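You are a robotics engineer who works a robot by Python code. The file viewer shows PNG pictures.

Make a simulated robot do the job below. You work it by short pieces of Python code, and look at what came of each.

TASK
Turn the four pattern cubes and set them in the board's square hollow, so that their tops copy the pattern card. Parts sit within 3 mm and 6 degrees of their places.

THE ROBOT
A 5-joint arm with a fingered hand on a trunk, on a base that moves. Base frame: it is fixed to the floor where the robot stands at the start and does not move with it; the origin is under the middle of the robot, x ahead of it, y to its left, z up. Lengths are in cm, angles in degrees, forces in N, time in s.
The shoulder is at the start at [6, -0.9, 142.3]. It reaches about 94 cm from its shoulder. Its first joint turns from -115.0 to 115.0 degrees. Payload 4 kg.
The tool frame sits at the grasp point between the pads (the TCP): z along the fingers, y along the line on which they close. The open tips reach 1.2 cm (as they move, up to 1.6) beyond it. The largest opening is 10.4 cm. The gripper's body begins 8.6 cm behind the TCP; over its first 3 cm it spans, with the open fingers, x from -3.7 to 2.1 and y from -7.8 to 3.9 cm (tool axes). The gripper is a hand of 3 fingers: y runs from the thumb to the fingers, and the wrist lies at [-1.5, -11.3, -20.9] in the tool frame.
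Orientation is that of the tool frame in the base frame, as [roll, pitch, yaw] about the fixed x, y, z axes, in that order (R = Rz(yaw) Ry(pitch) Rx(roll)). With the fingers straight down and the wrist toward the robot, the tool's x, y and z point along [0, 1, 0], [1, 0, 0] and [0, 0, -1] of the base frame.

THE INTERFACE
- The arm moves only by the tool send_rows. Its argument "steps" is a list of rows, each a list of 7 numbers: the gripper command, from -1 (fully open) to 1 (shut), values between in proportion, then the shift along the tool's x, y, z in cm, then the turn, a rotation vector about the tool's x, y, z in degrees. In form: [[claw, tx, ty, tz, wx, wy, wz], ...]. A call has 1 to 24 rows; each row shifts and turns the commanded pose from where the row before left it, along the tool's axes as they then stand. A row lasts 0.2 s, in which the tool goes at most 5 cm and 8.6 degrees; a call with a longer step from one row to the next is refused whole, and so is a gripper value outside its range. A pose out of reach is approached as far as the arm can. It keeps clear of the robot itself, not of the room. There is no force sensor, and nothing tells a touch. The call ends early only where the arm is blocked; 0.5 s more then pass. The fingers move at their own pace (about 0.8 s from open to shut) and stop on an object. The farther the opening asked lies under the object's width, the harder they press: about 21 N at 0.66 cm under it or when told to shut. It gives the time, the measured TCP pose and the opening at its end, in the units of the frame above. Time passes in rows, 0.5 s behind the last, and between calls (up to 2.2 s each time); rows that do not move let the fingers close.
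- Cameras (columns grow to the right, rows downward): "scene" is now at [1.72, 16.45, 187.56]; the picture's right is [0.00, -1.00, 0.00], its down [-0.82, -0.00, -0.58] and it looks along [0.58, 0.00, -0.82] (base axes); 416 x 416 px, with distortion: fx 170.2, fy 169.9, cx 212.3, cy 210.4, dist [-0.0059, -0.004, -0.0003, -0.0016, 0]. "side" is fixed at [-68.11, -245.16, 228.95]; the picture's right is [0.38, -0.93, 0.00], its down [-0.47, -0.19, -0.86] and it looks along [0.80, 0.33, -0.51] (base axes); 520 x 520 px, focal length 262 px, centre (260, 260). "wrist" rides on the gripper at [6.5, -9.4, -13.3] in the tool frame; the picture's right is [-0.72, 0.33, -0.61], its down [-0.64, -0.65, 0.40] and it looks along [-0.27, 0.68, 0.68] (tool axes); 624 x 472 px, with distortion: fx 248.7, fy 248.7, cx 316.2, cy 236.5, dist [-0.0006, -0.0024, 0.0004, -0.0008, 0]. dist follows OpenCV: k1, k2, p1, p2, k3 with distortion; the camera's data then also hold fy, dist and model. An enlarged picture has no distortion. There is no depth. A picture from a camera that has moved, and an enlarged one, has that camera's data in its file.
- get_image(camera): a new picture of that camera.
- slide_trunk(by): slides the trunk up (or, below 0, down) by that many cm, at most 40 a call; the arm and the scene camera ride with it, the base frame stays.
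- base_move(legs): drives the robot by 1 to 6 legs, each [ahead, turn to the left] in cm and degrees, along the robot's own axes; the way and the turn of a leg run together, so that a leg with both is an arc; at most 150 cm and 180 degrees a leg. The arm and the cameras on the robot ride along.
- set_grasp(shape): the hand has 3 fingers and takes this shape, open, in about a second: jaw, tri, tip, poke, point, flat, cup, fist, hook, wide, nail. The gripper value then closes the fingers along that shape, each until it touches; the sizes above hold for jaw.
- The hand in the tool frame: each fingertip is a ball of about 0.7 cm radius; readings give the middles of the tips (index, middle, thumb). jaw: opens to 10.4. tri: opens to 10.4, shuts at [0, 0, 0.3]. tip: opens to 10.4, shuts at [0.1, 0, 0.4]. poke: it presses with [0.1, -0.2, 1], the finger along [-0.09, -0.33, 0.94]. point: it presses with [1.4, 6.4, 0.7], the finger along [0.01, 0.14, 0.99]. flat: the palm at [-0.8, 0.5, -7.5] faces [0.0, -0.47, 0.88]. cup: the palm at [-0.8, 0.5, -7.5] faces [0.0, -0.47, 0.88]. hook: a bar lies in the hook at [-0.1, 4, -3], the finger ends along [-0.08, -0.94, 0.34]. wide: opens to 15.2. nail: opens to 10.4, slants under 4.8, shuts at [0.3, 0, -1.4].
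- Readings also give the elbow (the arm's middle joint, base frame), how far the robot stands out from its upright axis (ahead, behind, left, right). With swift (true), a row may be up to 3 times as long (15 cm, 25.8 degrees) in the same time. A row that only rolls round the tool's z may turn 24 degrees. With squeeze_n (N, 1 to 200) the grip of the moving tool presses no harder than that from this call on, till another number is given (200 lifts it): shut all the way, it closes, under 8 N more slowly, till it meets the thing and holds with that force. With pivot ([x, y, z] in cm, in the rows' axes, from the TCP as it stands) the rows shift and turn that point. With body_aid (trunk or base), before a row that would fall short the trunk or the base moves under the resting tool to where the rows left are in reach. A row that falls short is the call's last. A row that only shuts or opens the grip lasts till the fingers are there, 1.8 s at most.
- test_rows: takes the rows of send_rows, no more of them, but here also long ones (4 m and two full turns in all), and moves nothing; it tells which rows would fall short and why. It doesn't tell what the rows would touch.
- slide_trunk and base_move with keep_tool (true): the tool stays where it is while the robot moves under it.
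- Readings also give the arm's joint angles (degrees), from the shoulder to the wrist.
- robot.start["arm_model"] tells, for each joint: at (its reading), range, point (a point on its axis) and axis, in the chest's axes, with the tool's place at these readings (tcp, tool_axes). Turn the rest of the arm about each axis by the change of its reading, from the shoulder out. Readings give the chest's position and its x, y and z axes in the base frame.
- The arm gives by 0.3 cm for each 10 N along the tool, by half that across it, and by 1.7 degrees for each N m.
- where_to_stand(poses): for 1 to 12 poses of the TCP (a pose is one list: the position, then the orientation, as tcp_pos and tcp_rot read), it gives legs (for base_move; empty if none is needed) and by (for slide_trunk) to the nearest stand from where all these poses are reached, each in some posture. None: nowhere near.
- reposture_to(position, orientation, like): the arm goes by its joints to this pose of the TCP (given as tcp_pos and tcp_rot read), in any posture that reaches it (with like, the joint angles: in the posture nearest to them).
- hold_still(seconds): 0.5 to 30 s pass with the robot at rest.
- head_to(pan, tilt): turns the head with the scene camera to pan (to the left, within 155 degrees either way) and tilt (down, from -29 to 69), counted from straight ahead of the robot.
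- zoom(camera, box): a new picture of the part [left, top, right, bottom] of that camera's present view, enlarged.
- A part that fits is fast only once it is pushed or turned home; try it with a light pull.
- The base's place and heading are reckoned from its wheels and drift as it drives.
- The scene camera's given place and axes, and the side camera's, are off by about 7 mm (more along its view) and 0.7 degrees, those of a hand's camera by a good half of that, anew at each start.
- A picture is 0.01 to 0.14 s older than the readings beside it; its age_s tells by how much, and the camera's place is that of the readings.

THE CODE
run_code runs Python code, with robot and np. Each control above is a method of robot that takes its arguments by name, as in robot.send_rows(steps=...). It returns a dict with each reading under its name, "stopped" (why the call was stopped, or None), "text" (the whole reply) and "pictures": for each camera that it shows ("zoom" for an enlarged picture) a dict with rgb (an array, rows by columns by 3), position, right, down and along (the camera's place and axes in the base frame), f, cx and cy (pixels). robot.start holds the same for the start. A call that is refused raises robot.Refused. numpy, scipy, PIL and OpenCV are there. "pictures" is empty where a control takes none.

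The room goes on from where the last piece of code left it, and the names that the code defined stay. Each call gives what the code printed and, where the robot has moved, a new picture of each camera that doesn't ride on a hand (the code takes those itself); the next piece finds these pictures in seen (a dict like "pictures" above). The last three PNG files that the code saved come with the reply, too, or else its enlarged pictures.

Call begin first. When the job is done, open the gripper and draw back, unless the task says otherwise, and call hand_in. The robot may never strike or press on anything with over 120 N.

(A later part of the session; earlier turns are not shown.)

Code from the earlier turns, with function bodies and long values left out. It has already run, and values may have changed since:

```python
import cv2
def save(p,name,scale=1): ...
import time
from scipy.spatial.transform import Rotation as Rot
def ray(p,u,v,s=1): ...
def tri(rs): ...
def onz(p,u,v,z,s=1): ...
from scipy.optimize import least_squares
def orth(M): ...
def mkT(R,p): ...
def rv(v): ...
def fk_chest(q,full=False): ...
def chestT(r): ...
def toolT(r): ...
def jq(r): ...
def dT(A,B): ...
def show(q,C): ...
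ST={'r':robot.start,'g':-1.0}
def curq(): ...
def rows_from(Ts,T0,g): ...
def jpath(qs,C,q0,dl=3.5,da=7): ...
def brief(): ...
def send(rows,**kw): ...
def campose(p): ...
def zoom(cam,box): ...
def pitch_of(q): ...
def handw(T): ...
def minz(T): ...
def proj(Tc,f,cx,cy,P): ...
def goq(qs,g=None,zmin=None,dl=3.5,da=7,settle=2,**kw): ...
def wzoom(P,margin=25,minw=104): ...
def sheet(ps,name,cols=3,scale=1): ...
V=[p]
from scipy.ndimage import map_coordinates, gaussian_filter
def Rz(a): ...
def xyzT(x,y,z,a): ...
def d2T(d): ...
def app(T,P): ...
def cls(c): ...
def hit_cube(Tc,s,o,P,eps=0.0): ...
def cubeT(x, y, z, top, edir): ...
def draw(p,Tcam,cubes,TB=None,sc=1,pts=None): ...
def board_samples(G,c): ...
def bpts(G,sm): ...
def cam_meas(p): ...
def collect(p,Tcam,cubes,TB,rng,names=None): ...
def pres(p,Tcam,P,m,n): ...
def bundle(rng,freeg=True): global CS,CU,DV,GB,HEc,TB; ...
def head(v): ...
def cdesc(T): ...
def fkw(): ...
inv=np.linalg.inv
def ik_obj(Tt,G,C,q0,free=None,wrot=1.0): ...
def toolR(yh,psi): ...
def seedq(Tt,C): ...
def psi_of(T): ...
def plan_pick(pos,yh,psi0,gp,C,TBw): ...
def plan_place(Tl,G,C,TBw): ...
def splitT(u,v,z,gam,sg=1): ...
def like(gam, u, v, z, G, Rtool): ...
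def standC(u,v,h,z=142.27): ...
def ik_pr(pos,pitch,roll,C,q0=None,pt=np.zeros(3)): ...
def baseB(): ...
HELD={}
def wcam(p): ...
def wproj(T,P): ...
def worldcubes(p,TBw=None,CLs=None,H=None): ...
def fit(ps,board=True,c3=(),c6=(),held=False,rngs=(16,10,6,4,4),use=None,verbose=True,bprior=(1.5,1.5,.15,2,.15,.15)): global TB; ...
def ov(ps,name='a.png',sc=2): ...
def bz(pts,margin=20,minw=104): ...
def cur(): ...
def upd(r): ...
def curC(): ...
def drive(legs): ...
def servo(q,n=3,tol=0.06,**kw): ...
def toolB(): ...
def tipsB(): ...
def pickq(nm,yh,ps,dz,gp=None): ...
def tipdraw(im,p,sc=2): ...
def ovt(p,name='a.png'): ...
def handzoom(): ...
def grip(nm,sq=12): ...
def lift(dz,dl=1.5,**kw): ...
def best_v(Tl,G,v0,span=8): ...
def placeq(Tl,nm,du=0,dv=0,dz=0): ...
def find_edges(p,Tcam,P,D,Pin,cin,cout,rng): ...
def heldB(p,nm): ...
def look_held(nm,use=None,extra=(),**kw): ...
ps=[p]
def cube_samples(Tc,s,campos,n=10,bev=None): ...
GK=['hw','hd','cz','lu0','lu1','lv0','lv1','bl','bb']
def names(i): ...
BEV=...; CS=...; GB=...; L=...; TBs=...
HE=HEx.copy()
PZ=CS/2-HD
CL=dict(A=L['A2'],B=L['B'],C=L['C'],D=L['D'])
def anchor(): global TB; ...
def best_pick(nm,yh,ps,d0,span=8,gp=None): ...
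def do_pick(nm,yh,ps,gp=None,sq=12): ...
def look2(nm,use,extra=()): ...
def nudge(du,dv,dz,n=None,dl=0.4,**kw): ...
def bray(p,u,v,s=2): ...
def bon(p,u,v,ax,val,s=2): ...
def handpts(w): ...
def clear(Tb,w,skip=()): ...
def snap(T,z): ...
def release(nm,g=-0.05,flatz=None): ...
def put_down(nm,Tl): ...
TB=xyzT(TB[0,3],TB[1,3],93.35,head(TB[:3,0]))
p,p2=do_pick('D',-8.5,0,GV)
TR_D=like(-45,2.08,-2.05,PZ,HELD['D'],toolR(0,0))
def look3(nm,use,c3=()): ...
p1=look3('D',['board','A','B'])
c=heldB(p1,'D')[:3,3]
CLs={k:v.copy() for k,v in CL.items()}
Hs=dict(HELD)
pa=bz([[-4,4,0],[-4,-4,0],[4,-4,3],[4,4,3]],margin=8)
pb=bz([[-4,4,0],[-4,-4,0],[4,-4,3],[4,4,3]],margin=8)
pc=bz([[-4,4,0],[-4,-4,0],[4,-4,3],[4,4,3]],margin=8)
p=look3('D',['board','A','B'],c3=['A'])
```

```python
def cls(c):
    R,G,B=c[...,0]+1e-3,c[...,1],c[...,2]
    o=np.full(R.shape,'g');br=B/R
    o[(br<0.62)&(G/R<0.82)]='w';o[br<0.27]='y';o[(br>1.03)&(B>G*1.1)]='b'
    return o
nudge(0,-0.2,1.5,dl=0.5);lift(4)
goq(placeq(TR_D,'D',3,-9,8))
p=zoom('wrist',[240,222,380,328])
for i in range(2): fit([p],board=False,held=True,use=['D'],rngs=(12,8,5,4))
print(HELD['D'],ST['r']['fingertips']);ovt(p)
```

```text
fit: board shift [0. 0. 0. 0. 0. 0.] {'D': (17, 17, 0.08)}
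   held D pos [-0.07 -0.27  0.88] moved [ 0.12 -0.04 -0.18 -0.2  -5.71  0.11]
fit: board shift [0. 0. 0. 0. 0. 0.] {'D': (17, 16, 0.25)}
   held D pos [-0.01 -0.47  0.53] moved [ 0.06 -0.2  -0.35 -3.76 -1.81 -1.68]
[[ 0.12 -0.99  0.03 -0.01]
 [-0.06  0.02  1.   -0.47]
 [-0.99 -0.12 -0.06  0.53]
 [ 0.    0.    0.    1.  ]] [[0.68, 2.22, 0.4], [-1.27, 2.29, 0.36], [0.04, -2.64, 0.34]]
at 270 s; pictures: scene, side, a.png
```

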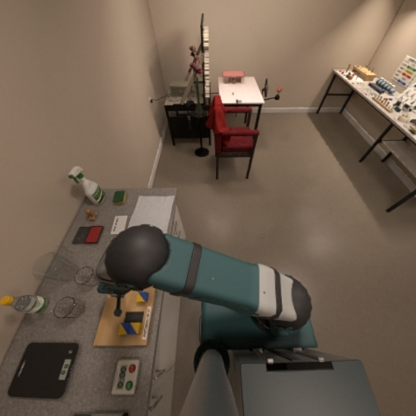

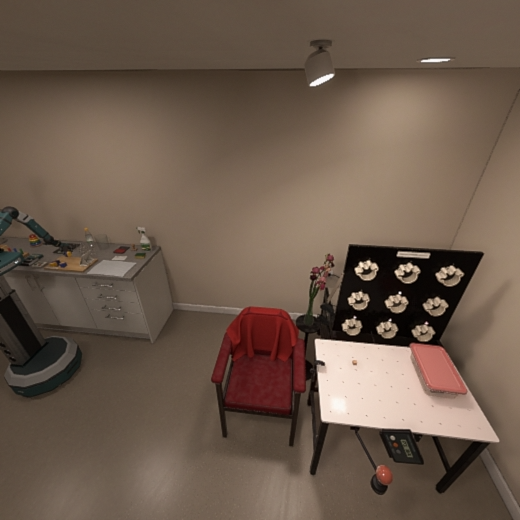

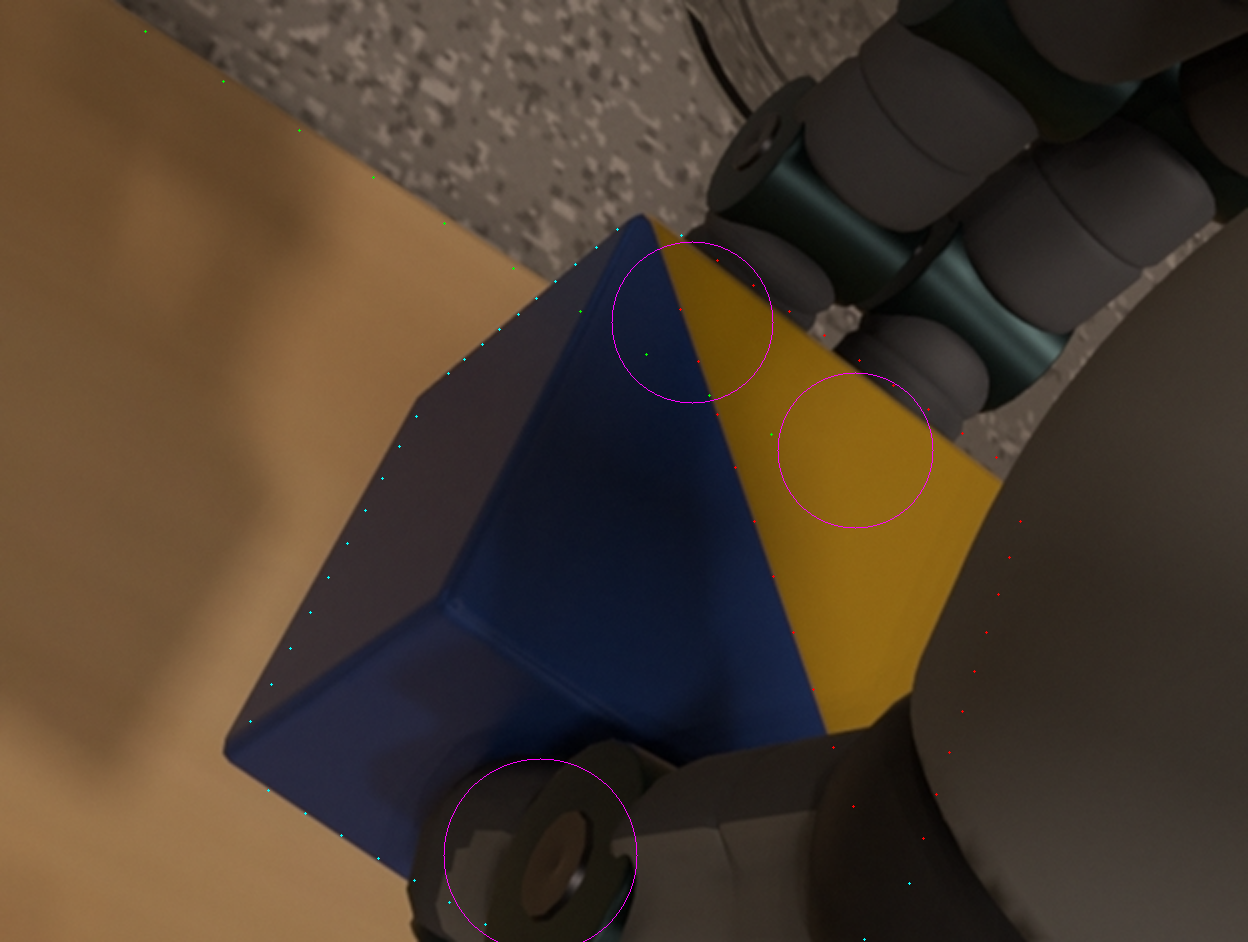

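```python
THUMB=np.array([(570,665),(575,625),(600,613),(678,600),(683,560),(720,515),(780,470),(850,450),(1260,455),(1260,960),(1120,960),(1085,840),(985,785),(915,705),(888,612),(742,706),(700,706),(655,702),(605,692)],np.float32)/2
def fit_hand(ps,nm,G0,rngs=(10,6,4,3),pts=()):
    G=G0.copy()
    for rng in rngs:
        OB=[]
        for p in ps:
            im=np.asarray(p['rgb']).astype(float);K=(p['f'],p['cx']-.5,p['cy']-.5);Tc=HE
            sm=cube_samples(G,CS,Tc[:3,3],n=16)
            Pl=np.array([s_[0]*CS/2+s_[1] for s_ in sm]);P=app(G,Pl);D=np.array([s_[2] for s_ in sm])@G[:3,:3].T
            uv,_=proj(Tc,*K,P);u2,_=proj(Tc,*K,P+.05*D);t=u2-uv;t/=np.linalg.norm(t,axis=1)[:,None];n=np.c_[-t[:,1],t[:,0]]
            ss=np.arange(-rng-4,rng+4.01,.5);prof=0
            for k in range(-3,4):
                X=uv[:,None]+n[:,None]*ss[None,:,None]+t[:,None]*k
                prof=prof+np.stack([map_coordinates(im[...,c],[X[...,1],X[...,0]],order=1,mode='nearest') for c in range(3)],-1)/7
            g=np.linalg.norm(prof[:,4:]-prof[:,:-4],axis=-1);keep=[];m=[]
            full=(uv-[p['cx'],p['cy']])/p['f']*248.7+[316.2,236.5]
            for i in range(len(P)):
                if cv2.pointPolygonTest(THUMB,(float(full[i,0]),float(full[i,1])),True)>-1.5 or not(8<uv[i,0]<615 and 8<uv[i,1]<462):continue
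                js=np.arange(8,len(ss)-8);j=js[np.argmax(g[i,js-2])]
                if g[i,j-2]<12:continue
                e=prof[i,j+6]-prof[i,j-6];w=(prof[i,j-6:j+7]-prof[i,j-6])@e/(e@e)
                keep.append(i);m.append(uv[i]+n[i]*(ss[j+6]-np.trapezoid(np.clip(w,-.1,1.1),dx=.5)))
            OB.append((p,Pl[keep],np.array(m),n[keep]))
        mk=lambda x:mkT(rv(x[3:])@G[:3,:3],G[:3,3]+x[:3])
        def f(x,raw=False):
            R=np.concatenate([pres(p,HE,app(mk(x),Pl),m,n) for p,Pl,m,n in OB])
            if raw:return R
            cc=max(.7,rng/4);return np.r_[np.sign(R)*cc*np.sqrt(np.log1p((R/cc)**2))/.5,dT(G0,mk(x))/[.5,.5,.5,6,6,6]]
        s=least_squares(f,np.zeros(6),x_scale=[.1]*3+[1]*3);R=f(s.x,True);G=mk(s.x)
    sd=np.sqrt(np.diag(inv(s.jac.T@s.jac)))
    print('in hand',nm,'pos',G[:3,3],'n',len(R),'med %.2f'%np.median(abs(R)),'change',G[:3,3]-G0[:3,3],np.degrees(Rot.from_matrix(G[:3,:3]@G0[:3,:3].T).as_rotvec()),'sd',sd)
    HELD[nm]=G
    for p in ps: p['Tc']=wcam(p);p['cubes']={nm:p['Tc']@inv(HE)@G};p['TB']=TB
    return G
fit_hand([p2],'D',Hs['D']);fit_hand([p],'D',Hs['D'],rngs=(16,10,6,4,3));print(HELD['D'])
im=draw(p,p['Tc'],p['cubes'],None,2)
for cx_ in [(a,b,c) for a in(-1,1) for b in(-1,1) for c in(-1,1)]:
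    u,v=proj(HE,p['f'],p['cx'],p['cy'],app(HELD['D'],np.array(cx_)*(CS/2-0.04)))[0][0]*2;cv2.circle(im,(int(u),int(v)),5,(255,255,255),1)
save(im,'a.png')
```

```text
in hand D pos [-0.19 -0.22  1.08] n 65 med 0.11 change [-0.    0.01  0.02] [0.14 0.06 0.  ] sd [0.01 0.01 0.02 0.24 0.1  0.14]
in hand D pos [-0.07 -0.26  0.89] n 66 med 0.09 change [ 0.12 -0.04 -0.18] [-0.05 -5.85  0.24] sd [0.   0.01 0.01 0.19 0.08 0.12]
[[ 0.09 -1.   -0.   -0.07]
 [ 0.01 -0.    1.   -0.26]
 [-1.   -0.09  0.01  0.89]
 [ 0.    0.    0.    1.  ]]
at 270 s; pictures: a.png
```

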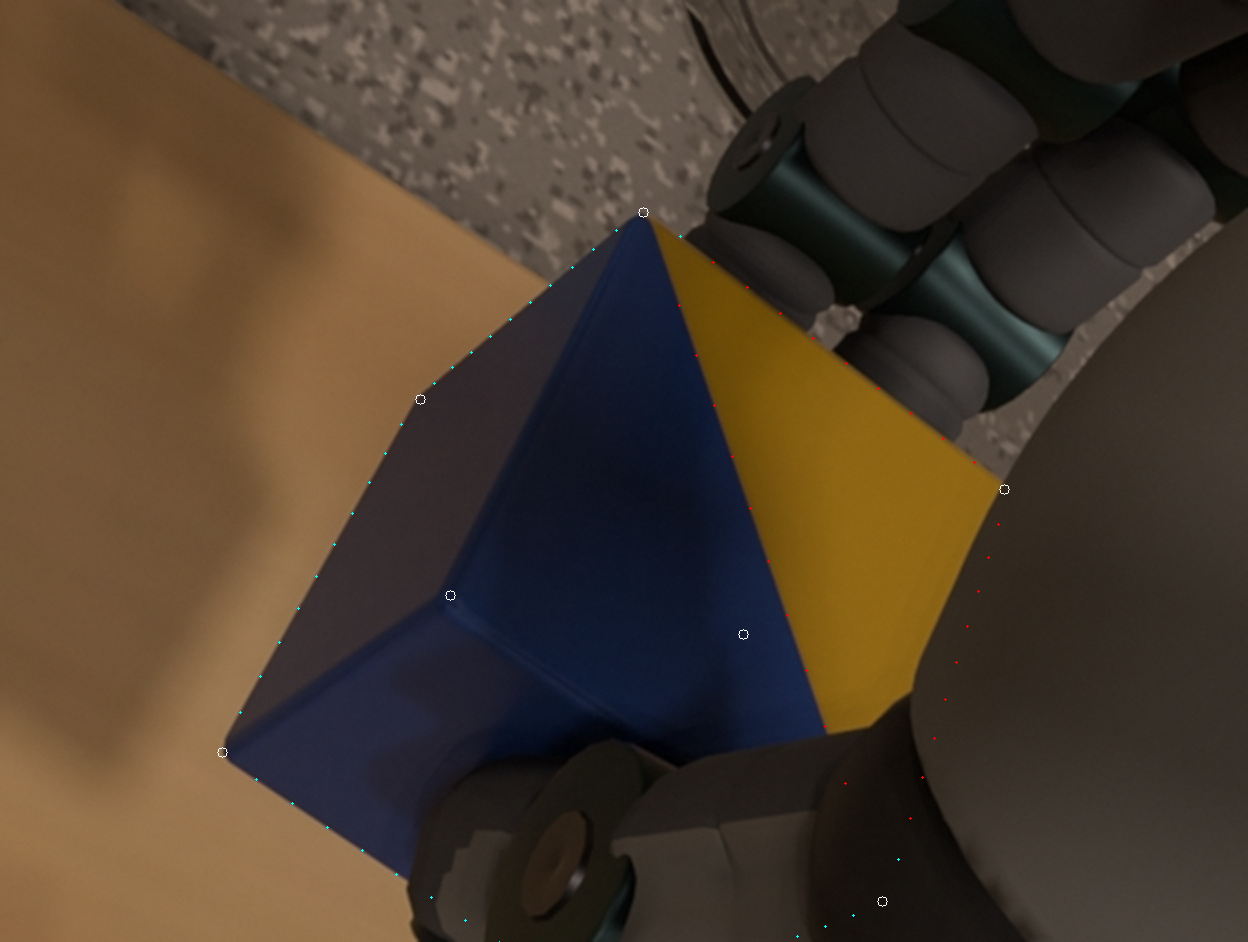

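```python
q,psi,e,T=plan_pick([8.5,-11,CS/2+0.2],-8.5,0,HELD['D'][:3,3],curC(),TB);print(psi)
def vq(dz): return plan_pick([8.5,-11,CS/2+0.2+dz],-8.5,0,HELD['D'][:3,3],curC(),TB)[0]
goq([vq(dz) for dz in (5,2.5,1,0.4,0)],dl=1.2)
release('D',g=-0.15);lift(5)
p=bz([[12,-8,0],[12,-14,0],[5,-8,0],[5,-14,3],[4,4,3],[-4,0,3]],margin=8);fit([p],board=False,c3=['D'],use=['D']);ov([p])
```

```text
-0.6279294623153108
released 6.14 pos [  8.52 -11.08   2.27] split top, yellow corner -53.8 tilt 5.8
fit: board shift [0. 0. 0. 0. 0. 0.] {'D': (54, 52, 0.43)}
   D pos [  8.56 -11.05   1.96] split top, yellow corner -52.7 tilt 0.0
at 276 s; pictures: scene, side, a.png
```

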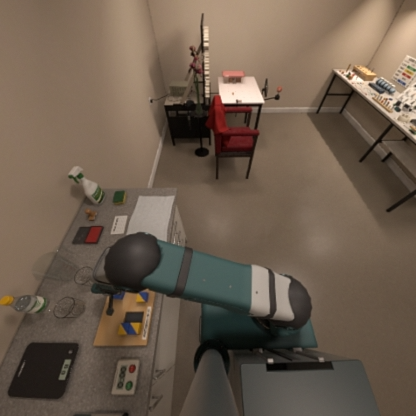

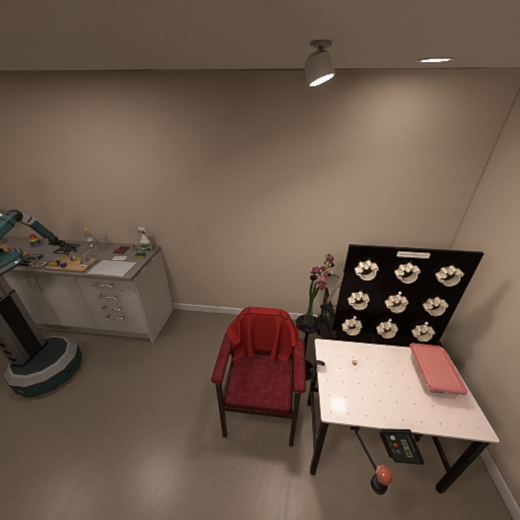

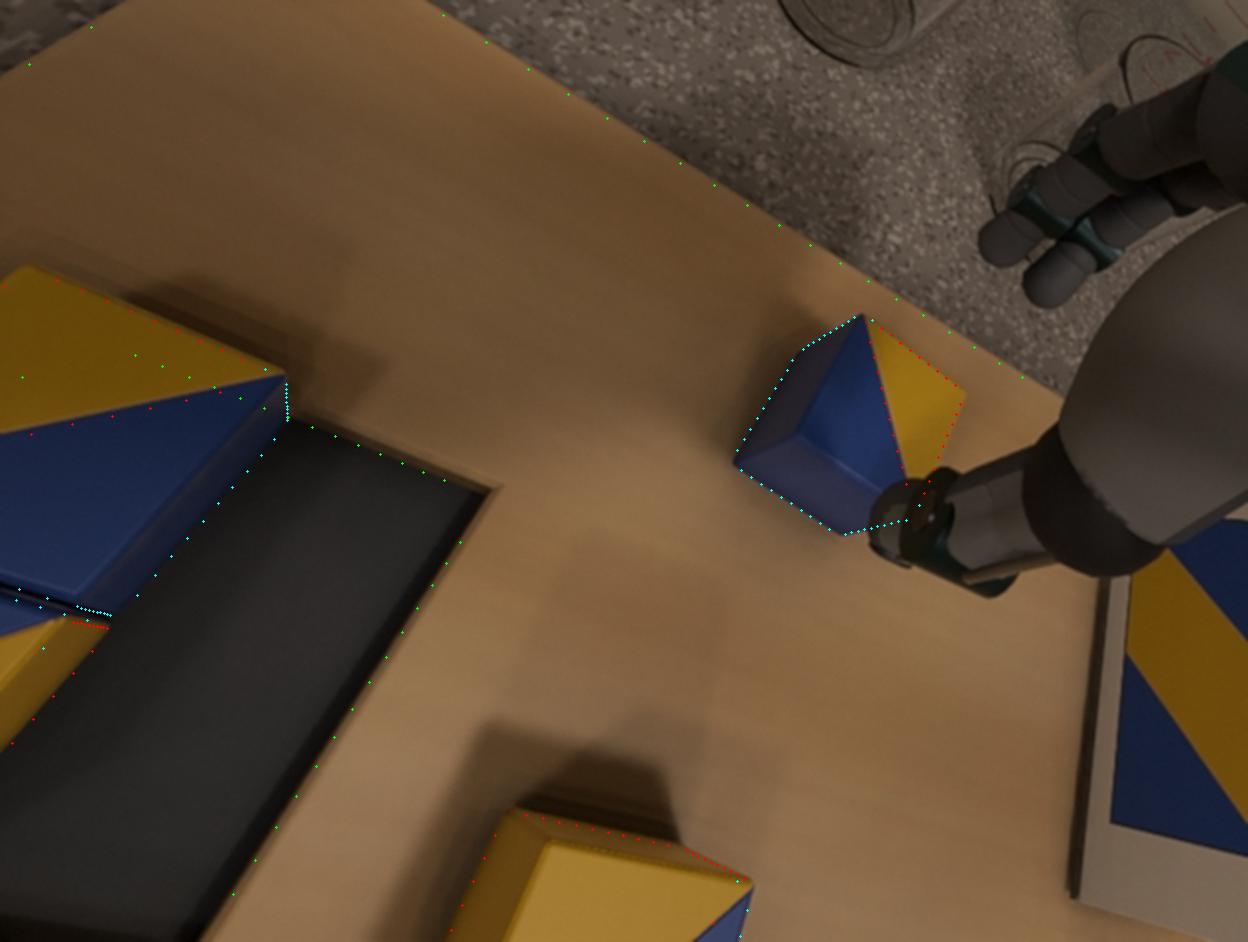

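```python
def plan_pick(pos,yh,psi0,gp,C,TBw):
    Rr=rv([LEAN,0,0])
    Tt=TBw@mkT(toolR(yh,psi0),pos);G=mkT(Rr,gp)
    q,dp,r=ik_obj(Tt,G,C,seedq(Tt,C),free=Tt[:3,1])
    T=inv(TBw)@C@fk_chest(q)
    return q,psi_of(T),np.linalg.norm(dp),T
LEAN=2.0
GH=np.array([-0.2,-0.25,2.0])
q,psi,e,T=plan_pick(CL['D'][:3,3],-7.7,0,GH,curC(),TB)
TIPS=np.array([[.6,2.27,.38],[-1.1,2.3,.38],[0,-2.72,.3]]);print(psi,'depth under top',CS-app(T,TIPS)[:,2])
def hz(): return zoom('wrist',[228,222,378,336])
def do_pick2(nm,yh,ps,gp,sq):
    goq([pickq(nm,yh,ps,dz,gp) for dz in (3,1.2,0.4,0)],dl=1.2);print(servo(pickq(nm,yh,ps,0,gp),n=2))
    for it in range(2):
        p=hz();G=fit_hand([p],nm,inv(cur())@TB@CL[nm]);del HELD[nm]
        e=G[:3,3]-gp;print('tip depth',CS/2-app(inv(G),TIPS)[:,0]*np.sign((cur()@G)[2,0]))
        if abs(e[2])<0.05 and np.linalg.norm(e)<0.15 or it==1: break
        nudge(*(toolB()[:3,:3]@e))
    ST['g']=1.0;r=send([[1.0,0,0,0,0,0,0]]*2,squeeze_n=sq);print('grip',r['gripper_width'],r['fingertips'])
    G=fit_hand([hz()],nm,G);nudge(0,0,1.0,dl=0.3);p2=hz();G=fit_hand([p2],nm,G)
    print('tip depth',CS/2-app(inv(G),TIPS)[:,0]*np.sign((cur()@G)[2,0]),ST['r']['gripper_width']);return p,p2
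pa,pb=do_pick2('D',-7.7,0,GH,8);ov([pa,pb])
```

```text
-1.1952256509697143 depth under top [0.27 0.24 0.35]
[-0.08 -0.02  0.02  0.07  0.02  0.11]
in hand D pos [-0.22 -0.4   1.85] n 62 med 0.09 change [ 0.08 -0.15 -0.18] [ 0.58  0.28 -0.37] sd [0.01 0.01 0.02 0.22 0.11 0.13]
tip depth [0.39 0.34 0.52]
in hand D pos [-0.3  -0.32  2.04] n 61 med 0.10 change [-0.01 -0.16 -0.22] [ 0.65  0.37 -0.29] sd [0.01 0.01 0.02 0.22 0.12 0.13]
tip depth [0.2  0.16 0.35]
grip 3.28 [[0.51, 2.24, 0.42], [-1.12, 2.23, 0.32], [-0.07, -2.98, 0.23]]
in hand D pos [-0.33 -0.45  2.04] n 60 med 0.12 change [-0.02 -0.13  0.  ] [0.83 0.09 1.69] sd [0.01 0.01 0.02 0.23 0.12 0.13]
in hand D pos [-0.27 -0.46  2.02] n 70 med 0.10 change [ 0.06 -0.01 -0.03] [-0.65  1.51 -0.13] sd [0.01 0.01 0.01 0.21 0.1  0.12]
tip depth [0.24 0.15 0.38] 3.38
at 283 s; pictures: scene, side, a.png
```

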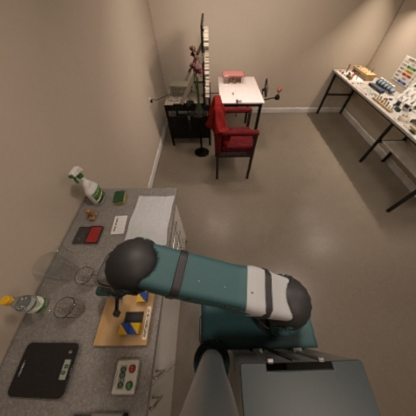

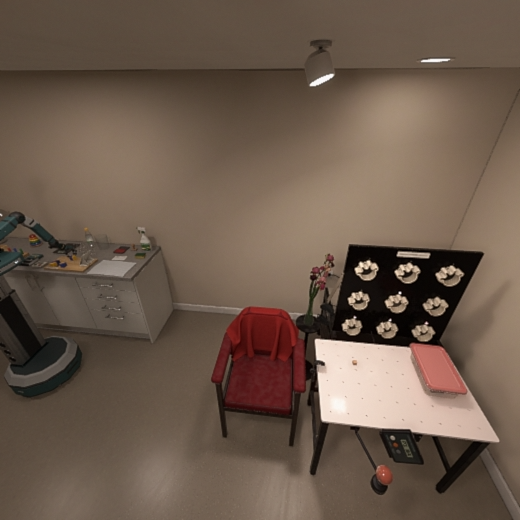

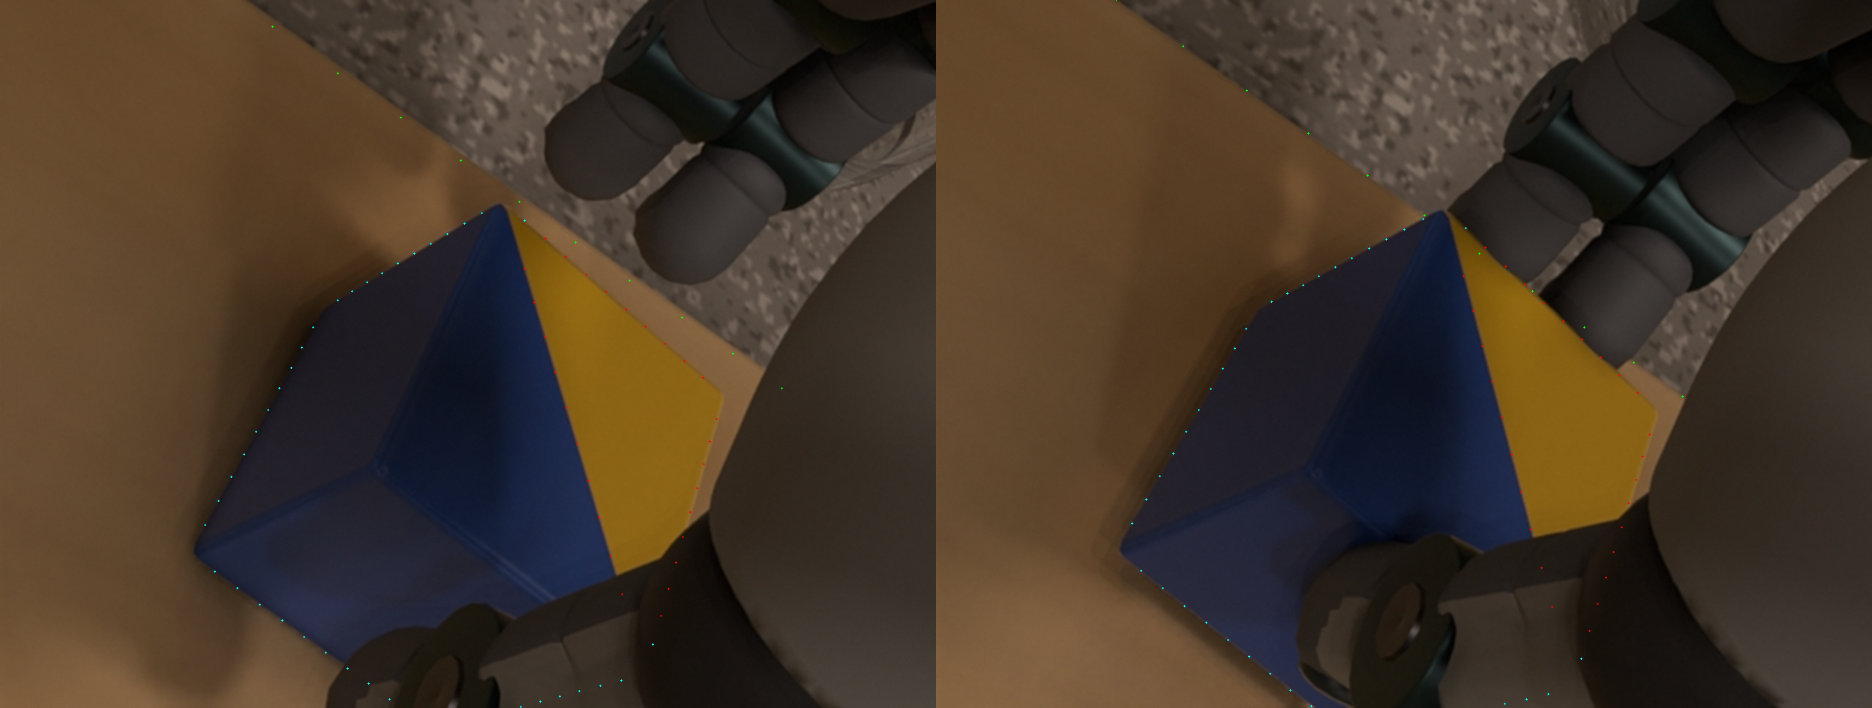

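```python
lift(7)
GRP=[]
tiles=[[[-4,4,0],[-4,0,0],[-4,4,2.8],[0,0,2.8],[0,4,2.8],[-4,0,2.8]],[[4,4,0],[4,0,0],[4,4,2.8],[0,0,2.8],[0,4,2.8],[4,0,2.8]],[[4,-4,0],[0,-4,0],[4,0,0],[0,0,-1]],[[-4,-4,0],[0,-4,0],[-7,-6,0],[-4,0,-1]],[[-5,-7.6,0],[-1,-7.6,0],[-5,-11.6,0],[-1,-11.6,4],[-5,-11.6,4],[-1,-7.6,4]],[[-7,6,0],[-7,1,0],[-4,8,0]]]
for pos,pi,ro in [([5,-14,9],55,0),([3,-17,10],55,35),([1,-14,9],40,5),([9,-9,9],62,-25)]:
    q,ok=ik_pr(app(TB,pos),pi,ro,curC());Tb=inv(TB)@curC()@fk_chest(q);print(ok,clear(Tb,3.5),(Tb@HE)[:3,3],(Tb@HELD['D'])[:3,3])
    goq(q,settle=4,dl=2.5,da=5)
    g=[]
    for t in tiles:
        uv,_=wproj(cur(),app(TB,np.array(t,float)))
        if (uv[:,0].mean()<20) or uv[:,1].mean()>455 or uv[:,1].mean()<15: continue
        g.append(bz(t,margin=6))
    GRP.append(g)
sheet([p for g in GRP for p in g],'a.png',cols=6,scale=0.5);print([len(g) for g in GRP],[[int(p['f']) for p in g] for g in GRP])
G=fit_hand([hz()],'D',HELD['D'])
```

```text
True {'card': 9.82, 'board': 7.77, 'A': 14.09, 'B': 14.14, 'C': 5.5} [-2.58 -5.26 22.51] [  4.43 -14.16   7.  ]
True {'card': 5.57, 'board': 8.23, 'A': 15.97, 'B': 15.93, 'C': 6.63} [-1.15 -9.84 25.74] [  2.81 -16.23   8.07]
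True {'card': 9.94, 'board': 7.35, 'A': 13.66, 'B': 13.32, 'C': 3.76} [-9.12 -4.46 20.09] [  0.97 -14.14   6.92]
True {'card': 15.09, 'board': 7.27, 'A': 11.23, 'B': 12.68, 'C': 8.25} [-0.46 -1.72 22.18] [ 8.38 -9.86  7.21]
[4, 2, 4, 4] [[882, 1339, 755, 1087], [1213, 1199], [941, 1352, 777, 1082], [1130, 1300, 825, 778]]
in hand D pos [-0.32 -0.42  2.07] n 69 med 0.18 change [-0.05  0.04  0.06] [-1.51 -2.54  1.72] sd [0.01 0.01 0.02 0.23 0.09 0.12]
at 294 s; pictures: scene, side, a.png
```

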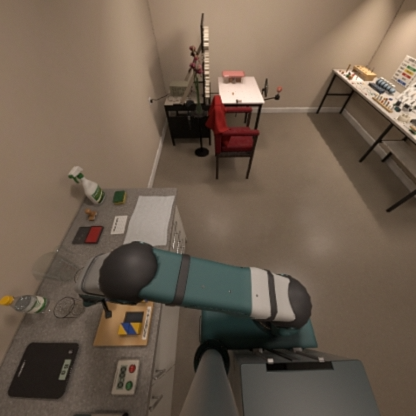

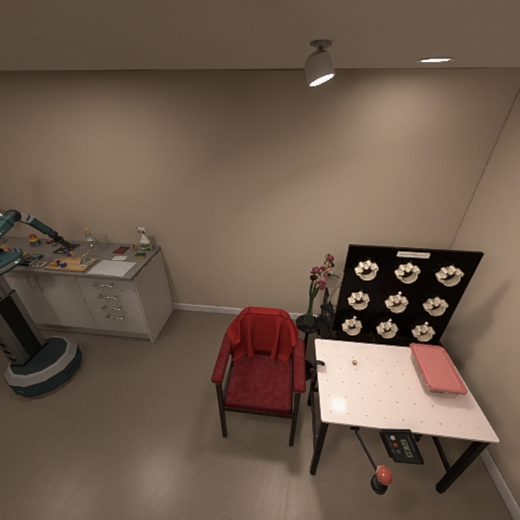

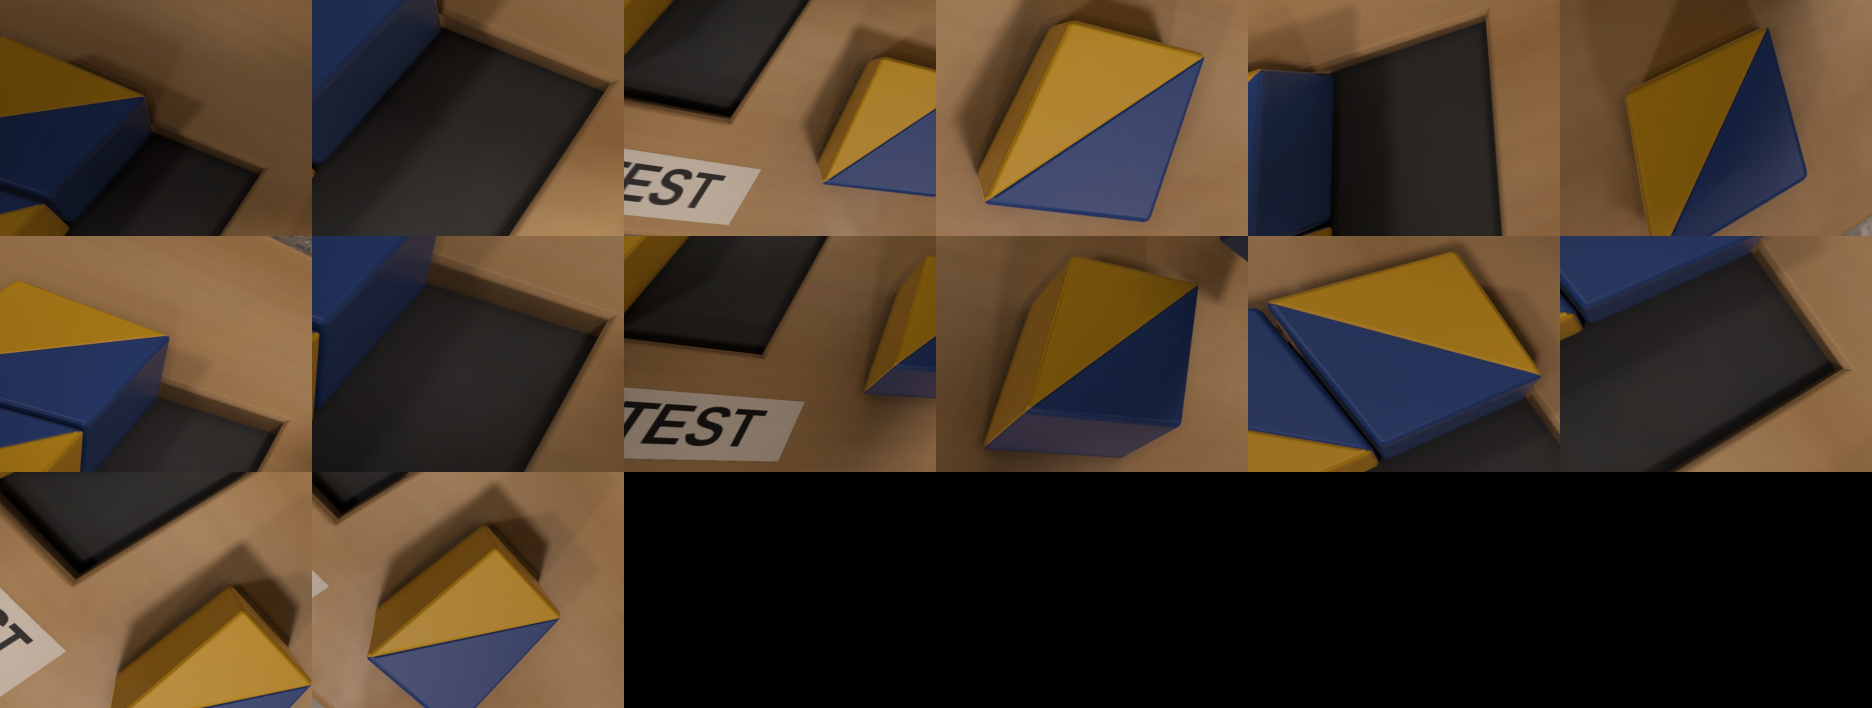

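```python
GAM=1.0
def _fe(p,Tcam,P,D,Pin,cin,cout,rng):
    im=np.asarray(p['rgb']).astype(float);H,W=im.shape[:2];K=(p['f'],p['cx']-0.5,p['cy']-0.5)
    uv,zz=proj(Tcam,*K,P);u2,_=proj(Tcam,*K,P+0.05*D);ui,_=proj(Tcam,*K,Pin)
    t=u2-uv;t/=np.linalg.norm(t,axis=1)[:,None];n=np.c_[-t[:,1],t[:,0]]
    sg=np.sign(((ui-uv)*n).sum(1));n=-n*sg[:,None]
    ss=np.arange(-rng-4,rng+4.01,0.5);prof=0
    for k in(-2,-1,0,1,2):
        X=uv[:,None,:]+n[:,None,:]*ss[None,:,None]+t[:,None,:]*k
        prof=prof+np.stack([map_coordinates(im[...,ch],[X[...,1],X[...,0]],order=1,mode='nearest') for ch in range(3)],-1)/5
    c=cls(prof);idx=[];m=[];g=np.linalg.norm(prof[:,4:]-prof[:,:-4],axis=-1);pl=(prof/255)**GAM
    for i in range(len(P)):
        if zz[i]<=0 or not(8<uv[i,0]<W-8 and 8<uv[i,1]<H-8):continue
        js=np.arange(8,len(ss)-8);a=c[i,js-6];b=c[i,js+6]
        ok=((a==cin[i])|((cin[i]=='b')&(a=='g')&(b=='w')))&((b==cout[i]) if cout[i]!='*' else (b!=cin[i]))
        if not ok.any():continue
        sc=g[i,js-2]*ok*np.exp(-0.5*(ss[js]/rng)**2);j=js[np.argmax(sc)]
        if g[i,j-2]<8:continue
        e=pl[i,j+6]-pl[i,j-6];w=(pl[i,j-6:j+7]-pl[i,j-6])@e/(e@e)
        idx.append(i);m.append(uv[i]+n[i]*(ss[j+6]-np.trapezoid(np.clip(w,-.1,1.1),dx=0.5)))
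    idx=np.array(idx,int);return idx,np.array(m).reshape(-1,2),n[idx]
def bundle2(groups,tbs,L,rngs=(6,4,4),fixcs=None):
    """groups: (pictures, board index, cube names); L: name->(pose, in hollow)"""
    global CS,BEV,GB
    CS0,BEV0,GB0=CS,BEV,dict(GB);he=HE.copy();dvs=np.zeros((len(groups),6));tbs=list(tbs);L=dict(L);ks=list(L);nb=len(tbs)
    TW=[g[0][0]['C']@fk_chest(g[0][0]['q']) for g in groups];n0=17+4*nb+3*len(ks)
    for rng in rngs:
        O=[[(p,collect(p,TW[i]@he@d2T(dvs[i]),{k:tbs[b]@L[k][0] for k in nm},tbs[b],rng*max(1,p['f']/700))) for p in pp] for i,(pp,b,nm) in enumerate(groups)]
        def un(x):
            cs=CS+x[6] if fixcs is None else fixcs;bv=BEV+x[7];G=dict(GB);G.update({k:GB[k]+x[8+i] for i,k in enumerate(GK)})
            tb=[t@xyzT(*x[17+4*i:21+4*i]) for i,t in enumerate(tbs)];l={}
            for i,k in enumerate(ks):
                a=x[17+4*nb+3*i:20+4*nb+3*i];T,ih=L[k];l[k]=(mkT(Rz(a[2])@T[:3,:3],[T[0,3]+a[0],T[1,3]+a[1],cs/2-G['hd']*ih]),ih)
            return he@d2T(x[:6]),tb,cs,bv,G,l,x[n0:].reshape(-1,6)
        def f(x,split=False):
            h,tb,cs,bv,G,l,dv=un(x);R=[]
            for i,(pp,b,nm) in enumerate(groups):
                Tc=TW[i]@h@d2T(dv[i])
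                for p,o in O[i]:
                    for k,s_,m,n in o: R.append(pres(p,Tc,app(tb[b],bpts(G,s_)) if k=='board' else app(tb[b]@l[k][0],s_[0]*cs/2+s_[1]*bv/BEV),m,n))
            R=np.concatenate(R)
            if split:return R
            return np.r_[np.sign(R)*.5*np.sqrt(np.log1p((R/.5)**2))/.4,(dv/[.04,.04,.04,.06,.06,.06]).ravel(),x[:6]/.3,x[6:17]/.2]
        s=least_squares(f,np.r_[np.zeros(n0),dvs.ravel()],max_nfev=10,x_scale=0.1);R=f(s.x,True)
        he,tbs,cs,bv,GB,L,dvs=un(s.x);CS,BEV=cs,bv
    out=dict(he=he,tbs=tbs,CS=CS,BEV=BEV,GB=GB,L=L)
    print('n',len(R),'med %.3f cost %.0f CS %.3f bev %.3f'%(np.median(abs(R)),s.cost,CS,BEV),{k:round(float(v),3) for k,v in GB.items()},dT(HE,he),[round(t[2,3],2) for t in tbs],dvs.std(0))
    for k in L: print('  ',k,cdesc(L[k][0]))
    CS,BEV,GB=CS0,BEV0,GB0;return out
Lb={k:(L[k],0) for k in 'ABCD'};Lb.update(A2=(L['A2'],1),A3=(CL['A'],1),B3=(CL['B'],1),C3=(CL['C'],0))
groups=[([p],0,list('ABCD')) for p in V]+[([p],1,['A2','B','C','D']) for p in ps]+[(g,2,['A3','B3','C3']) for g in GRP]
RES={}
for GAM in (1.0,2.2):
    t0=time.time();RES[GAM]=bundle2(groups,[TBs[0],TBs[1],xyzT(TB[0,3],TB[1,3],93.33,head(TB[:3,0]))],Lb);print(time.time()-t0)
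GAM=1.0
```

```text
n 4493 med 0.168 cost 1664 CS 3.963 bev 0.135 {'hw': 4.139, 'hd': 1.17, 'cz': 0.143, 'lu0': -6.986, 'lu1': -5.37, 'lv0': -6.002, 'lv1': 6.018, 'bl': 7.94, 'bb': 14.405, 'bf': -7.45} [-0.01 -0.01 -0.02 -0.01  0.02  0.01] [np.float64(93.27), np.float64(93.24), np.float64(93.34)] [0.03 0.02 0.02 0.03 0.04 0.04]
   A pos [8.55 3.07 1.98] top b e -137.4
   B pos [ 0.24 -8.34  1.98] top y e 2.4
   C pos [ -3.28 -17.02   1.98] top y e -46.0
   D pos [  7.37 -19.32   1.98] top b e 113.8
   A2 pos [2.09 1.94 0.81] split top, yellow corner 44.6 tilt 0.0
   A3 pos [2.13 2.07 0.81] split top, yellow corner 44.7 tilt 0.0
   B3 pos [-1.97  2.06  0.81] split top, yellow corner -135.8 tilt 0.0
   C3 pos [-2.97 -9.63  1.98] split top, yellow corner 46.5 tilt 0.0
55.99440670013428
n 4486 med 0.199 cost 2130 CS 3.967 bev 0.145 {'hw': 4.153, 'hd': 1.172, 'cz': 0.133, 'lu0': -6.965, 'lu1': -5.365, 'lv0': -5.995, 'lv1': 6.009, 'bl': 7.925, 'bb': 14.399, 'bf': -7.45} [-0.   -0.02 -0.05 -0.05  0.04  0.07] [np.float64(93.33), np.float64(93.3), np.float64(93.39)] [0.03 0.02 0.03 0.05 0.06 0.05]
   A pos [8.56 3.08 1.98] top b e -137.2
   B pos [ 0.24 -8.34  1.98] top y e 2.2
   C pos [ -3.28 -17.     1.98] top y e -46.0
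   D pos [  7.39 -19.31   1.98] top b e 113.9
   A2 pos [2.1  1.94 0.81] split top, yellow corner 44.6 tilt 0.0
   A3 pos [2.14 2.06 0.81] split top, yellow corner 44.5 tilt 0.0
   B3 pos [-1.96  2.06  0.81] split top, yellow corner -135.9 tilt 0.0
   C3 pos [-2.98 -9.64  1.98] split top, yellow corner 46.4 tilt 0.0
50.50073480606079
at 294 s; pictures: none, as the robot has not moved
```

```python
o=RES[1.0];CS,BEV,GB,HE=o['CS'],o['BEV'],o['GB'],o['he']
o=bundle2(groups,o['tbs'],o['L'],rngs=(4,4))
CS,BEV,GB,HE=o['CS'],o['BEV'],o['GB'],o['he'];HD=GB['hd'];PZ=CS/2-HD;TB=o['tbs'][2].copy()
CL.update(A=o['L']['A3'][0],B=o['L']['B3'][0],C=o['L']['C3'][0])
Gk=HELD['D'].copy()
G=fit_hand([pa],'D',np.linalg.inv(pa['Tc']@inv(HE))@pa['cubes']['D']);print('on-board check',cdesc(inv(TB)@pa['cubes']['D']))
ph=hz();G=fit_hand([ph],'D',Gk);print('tip depth',CS/2-app(inv(G),TIPS)[:,0]*np.sign((cur()@G)[2,0]),ST['r']['fingertips'])
TR_D=like(-45,2.06,-2.03,PZ,HELD['D'],toolR(0,0))
q,ye,e,T=plan_place(TR_D,HELD['D'],curC(),TB);print(q,ye,psi_of(T),clear(T,5.5));ov([ph])
```

```text
n 4491 med 0.167 cost 1657 CS 3.964 bev 0.137 {'hw': 4.139, 'hd': 1.17, 'cz': 0.141, 'lu0': -6.986, 'lu1': -5.37, 'lv0': -6.002, 'lv1': 6.018, 'bl': 7.94, 'bb': 14.405, 'bf': -7.45} [-0.  0.  0.  0. -0. -0.] [np.float64(93.27), np.float64(93.24), np.float64(93.34)] [0.03 0.02 0.02 0.03 0.04 0.04]
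   A pos [8.55 3.07 1.98] top b e -137.3
   B pos [ 0.24 -8.34  1.98] top y e 2.4
   C pos [ -3.28 -17.02   1.98] top y e -46.0
   D pos [  7.37 -19.32   1.98] top b e 113.8
   A2 pos [2.09 1.94 0.81] split top, yellow corner 44.6 tilt 0.0
   A3 pos [2.13 2.07 0.81] split top, yellow corner 44.7 tilt 0.0
   B3 pos [-1.97  2.06  0.81] split top, yellow corner -135.8 tilt 0.0
   C3 pos [-2.97 -9.63  1.98] split top, yellow corner 46.5 tilt 0.0
in hand D pos [-0.31 -0.33  2.04] n 62 med 0.08 change [-0.01  0.    0.01] [-0.58 -0.34  0.07] sd [0.01 0.01 0.02 0.22 0.11 0.12]
on-board check pos [  8.49 -11.15   2.05] split top, yellow corner -52.5 tilt 0.3
in hand D pos [-0.33 -0.42  2.09] n 68 med 0.11 change [-0.01  0.    0.01] [-0.41 -0.23  0.02] sd [0.01 0.01 0.02 0.23 0.09 0.11]
tip depth [0.24 0.23 0.23] [[0.61, 2.28, 0.36], [-1.06, 2.17, 0.3], [0.1, -2.93, 0.28]]
[-89.83  58.87 108.2  -24.96  -0.79] -2.707038344794466 -0.4986726272144241 {'card': 19.65, 'board': 1.75, 'A': 1.36, 'B': 0.97, 'C': 4.83}
at 294 s; pictures: a.png
```

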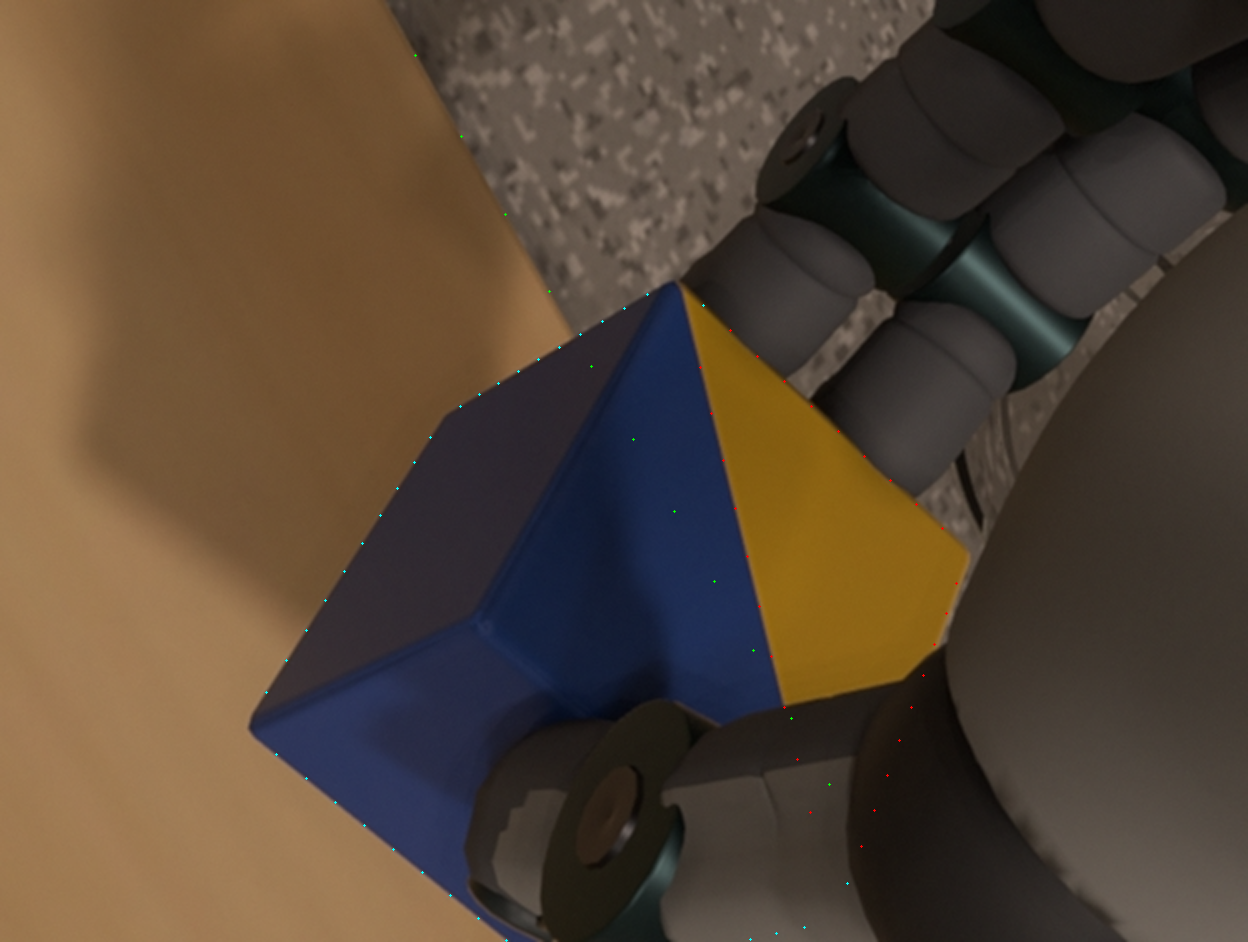

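```python
def hand_update(nm):
    ph=hz();G=fit_hand([ph],nm,HELD[nm],rngs=(8,5,3));print('   tip depth',CS/2-app(inv(G),TIPS)[:,0]*np.sign((cur()@G)[2,0]));return ph
goq([placeq(TR_D,'D',5,-7,7)],dl=2,da=5)
hand_update('D')
d,qf=best_v(TR_D,HELD['D'],baseB()[1],span=6)
drive([[d,0]]);TB=xyzT(TB[0,3],TB[1,3],93.34,head(TB[:3,0]))
ph=hand_update('D')
goq([placeq(TR_D,'D',0,-3,7)],dl=2,da=5)
p=bz([[-7,6.5,0],[-7,-6,0],[4,-4,0],[5,8,0],[4,4,3]],margin=8);fit([p],use=['board','A','B','C'],rngs=(20,10,6,4));fit([p],use=['board','A','B','C'],c3=['A','B'])
q,ye,e,T=plan_place(TR_D,HELD['D'],curC(),TB);print(q,ye,TB[2,3]);ov([p])
```

```text
in hand D pos [-0.37 -0.42  2.07] n 67 med 0.11 change [-0.04  0.   -0.01] [ 0.04 -0.13 -1.06] sd [0.01 0.01 0.02 0.24 0.09 0.12]
   tip depth [0.25 0.24 0.25]
drive 1.7022556621415643 q [-91.67  58.93 108.11 -24.98  -0.55] yawerr 0.00030658704514638195 poserr 1.3068296896509756e-11 psi -0.35246967362450266
base [-51.71   1.4  -90.15]
in hand D pos [-0.38 -0.4   2.08] n 67 med 0.12 change [-0.01  0.01  0.01] [ 0.51  1.09 -1.21] sd [0.01 0.01 0.02 0.24 0.1  0.12]
   tip depth [0.24 0.19 0.27]
fit: board shift [ 0.11  0.06 -0.05 -0.08 -0.1  -0.05] {'board': (80, 80, 0.22), 'A': (40, 40, 0.48), 'C': (70, 70, 0.31), 'B': (45, 44, 0.44)}
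fit: board shift [ 0.01 -0.02  0.01 -0.04  0.09  0.05] {'board': (80, 80, 0.18), 'A': (40, 40, 0.19), 'C': (70, 70, 0.31), 'B': (45, 45, 0.26)}
   A pos [2.09 2.1  0.81] split top, yellow corner 45.0 tilt 0.0
   B pos [-2.01  2.08  0.81] split top, yellow corner -135.1 tilt 0.0
[-91.84  58.93 108.44 -25.87  -2.34] 2.91653731387398 93.29447296570623
at 299 s; pictures: scene, side, a.png
```

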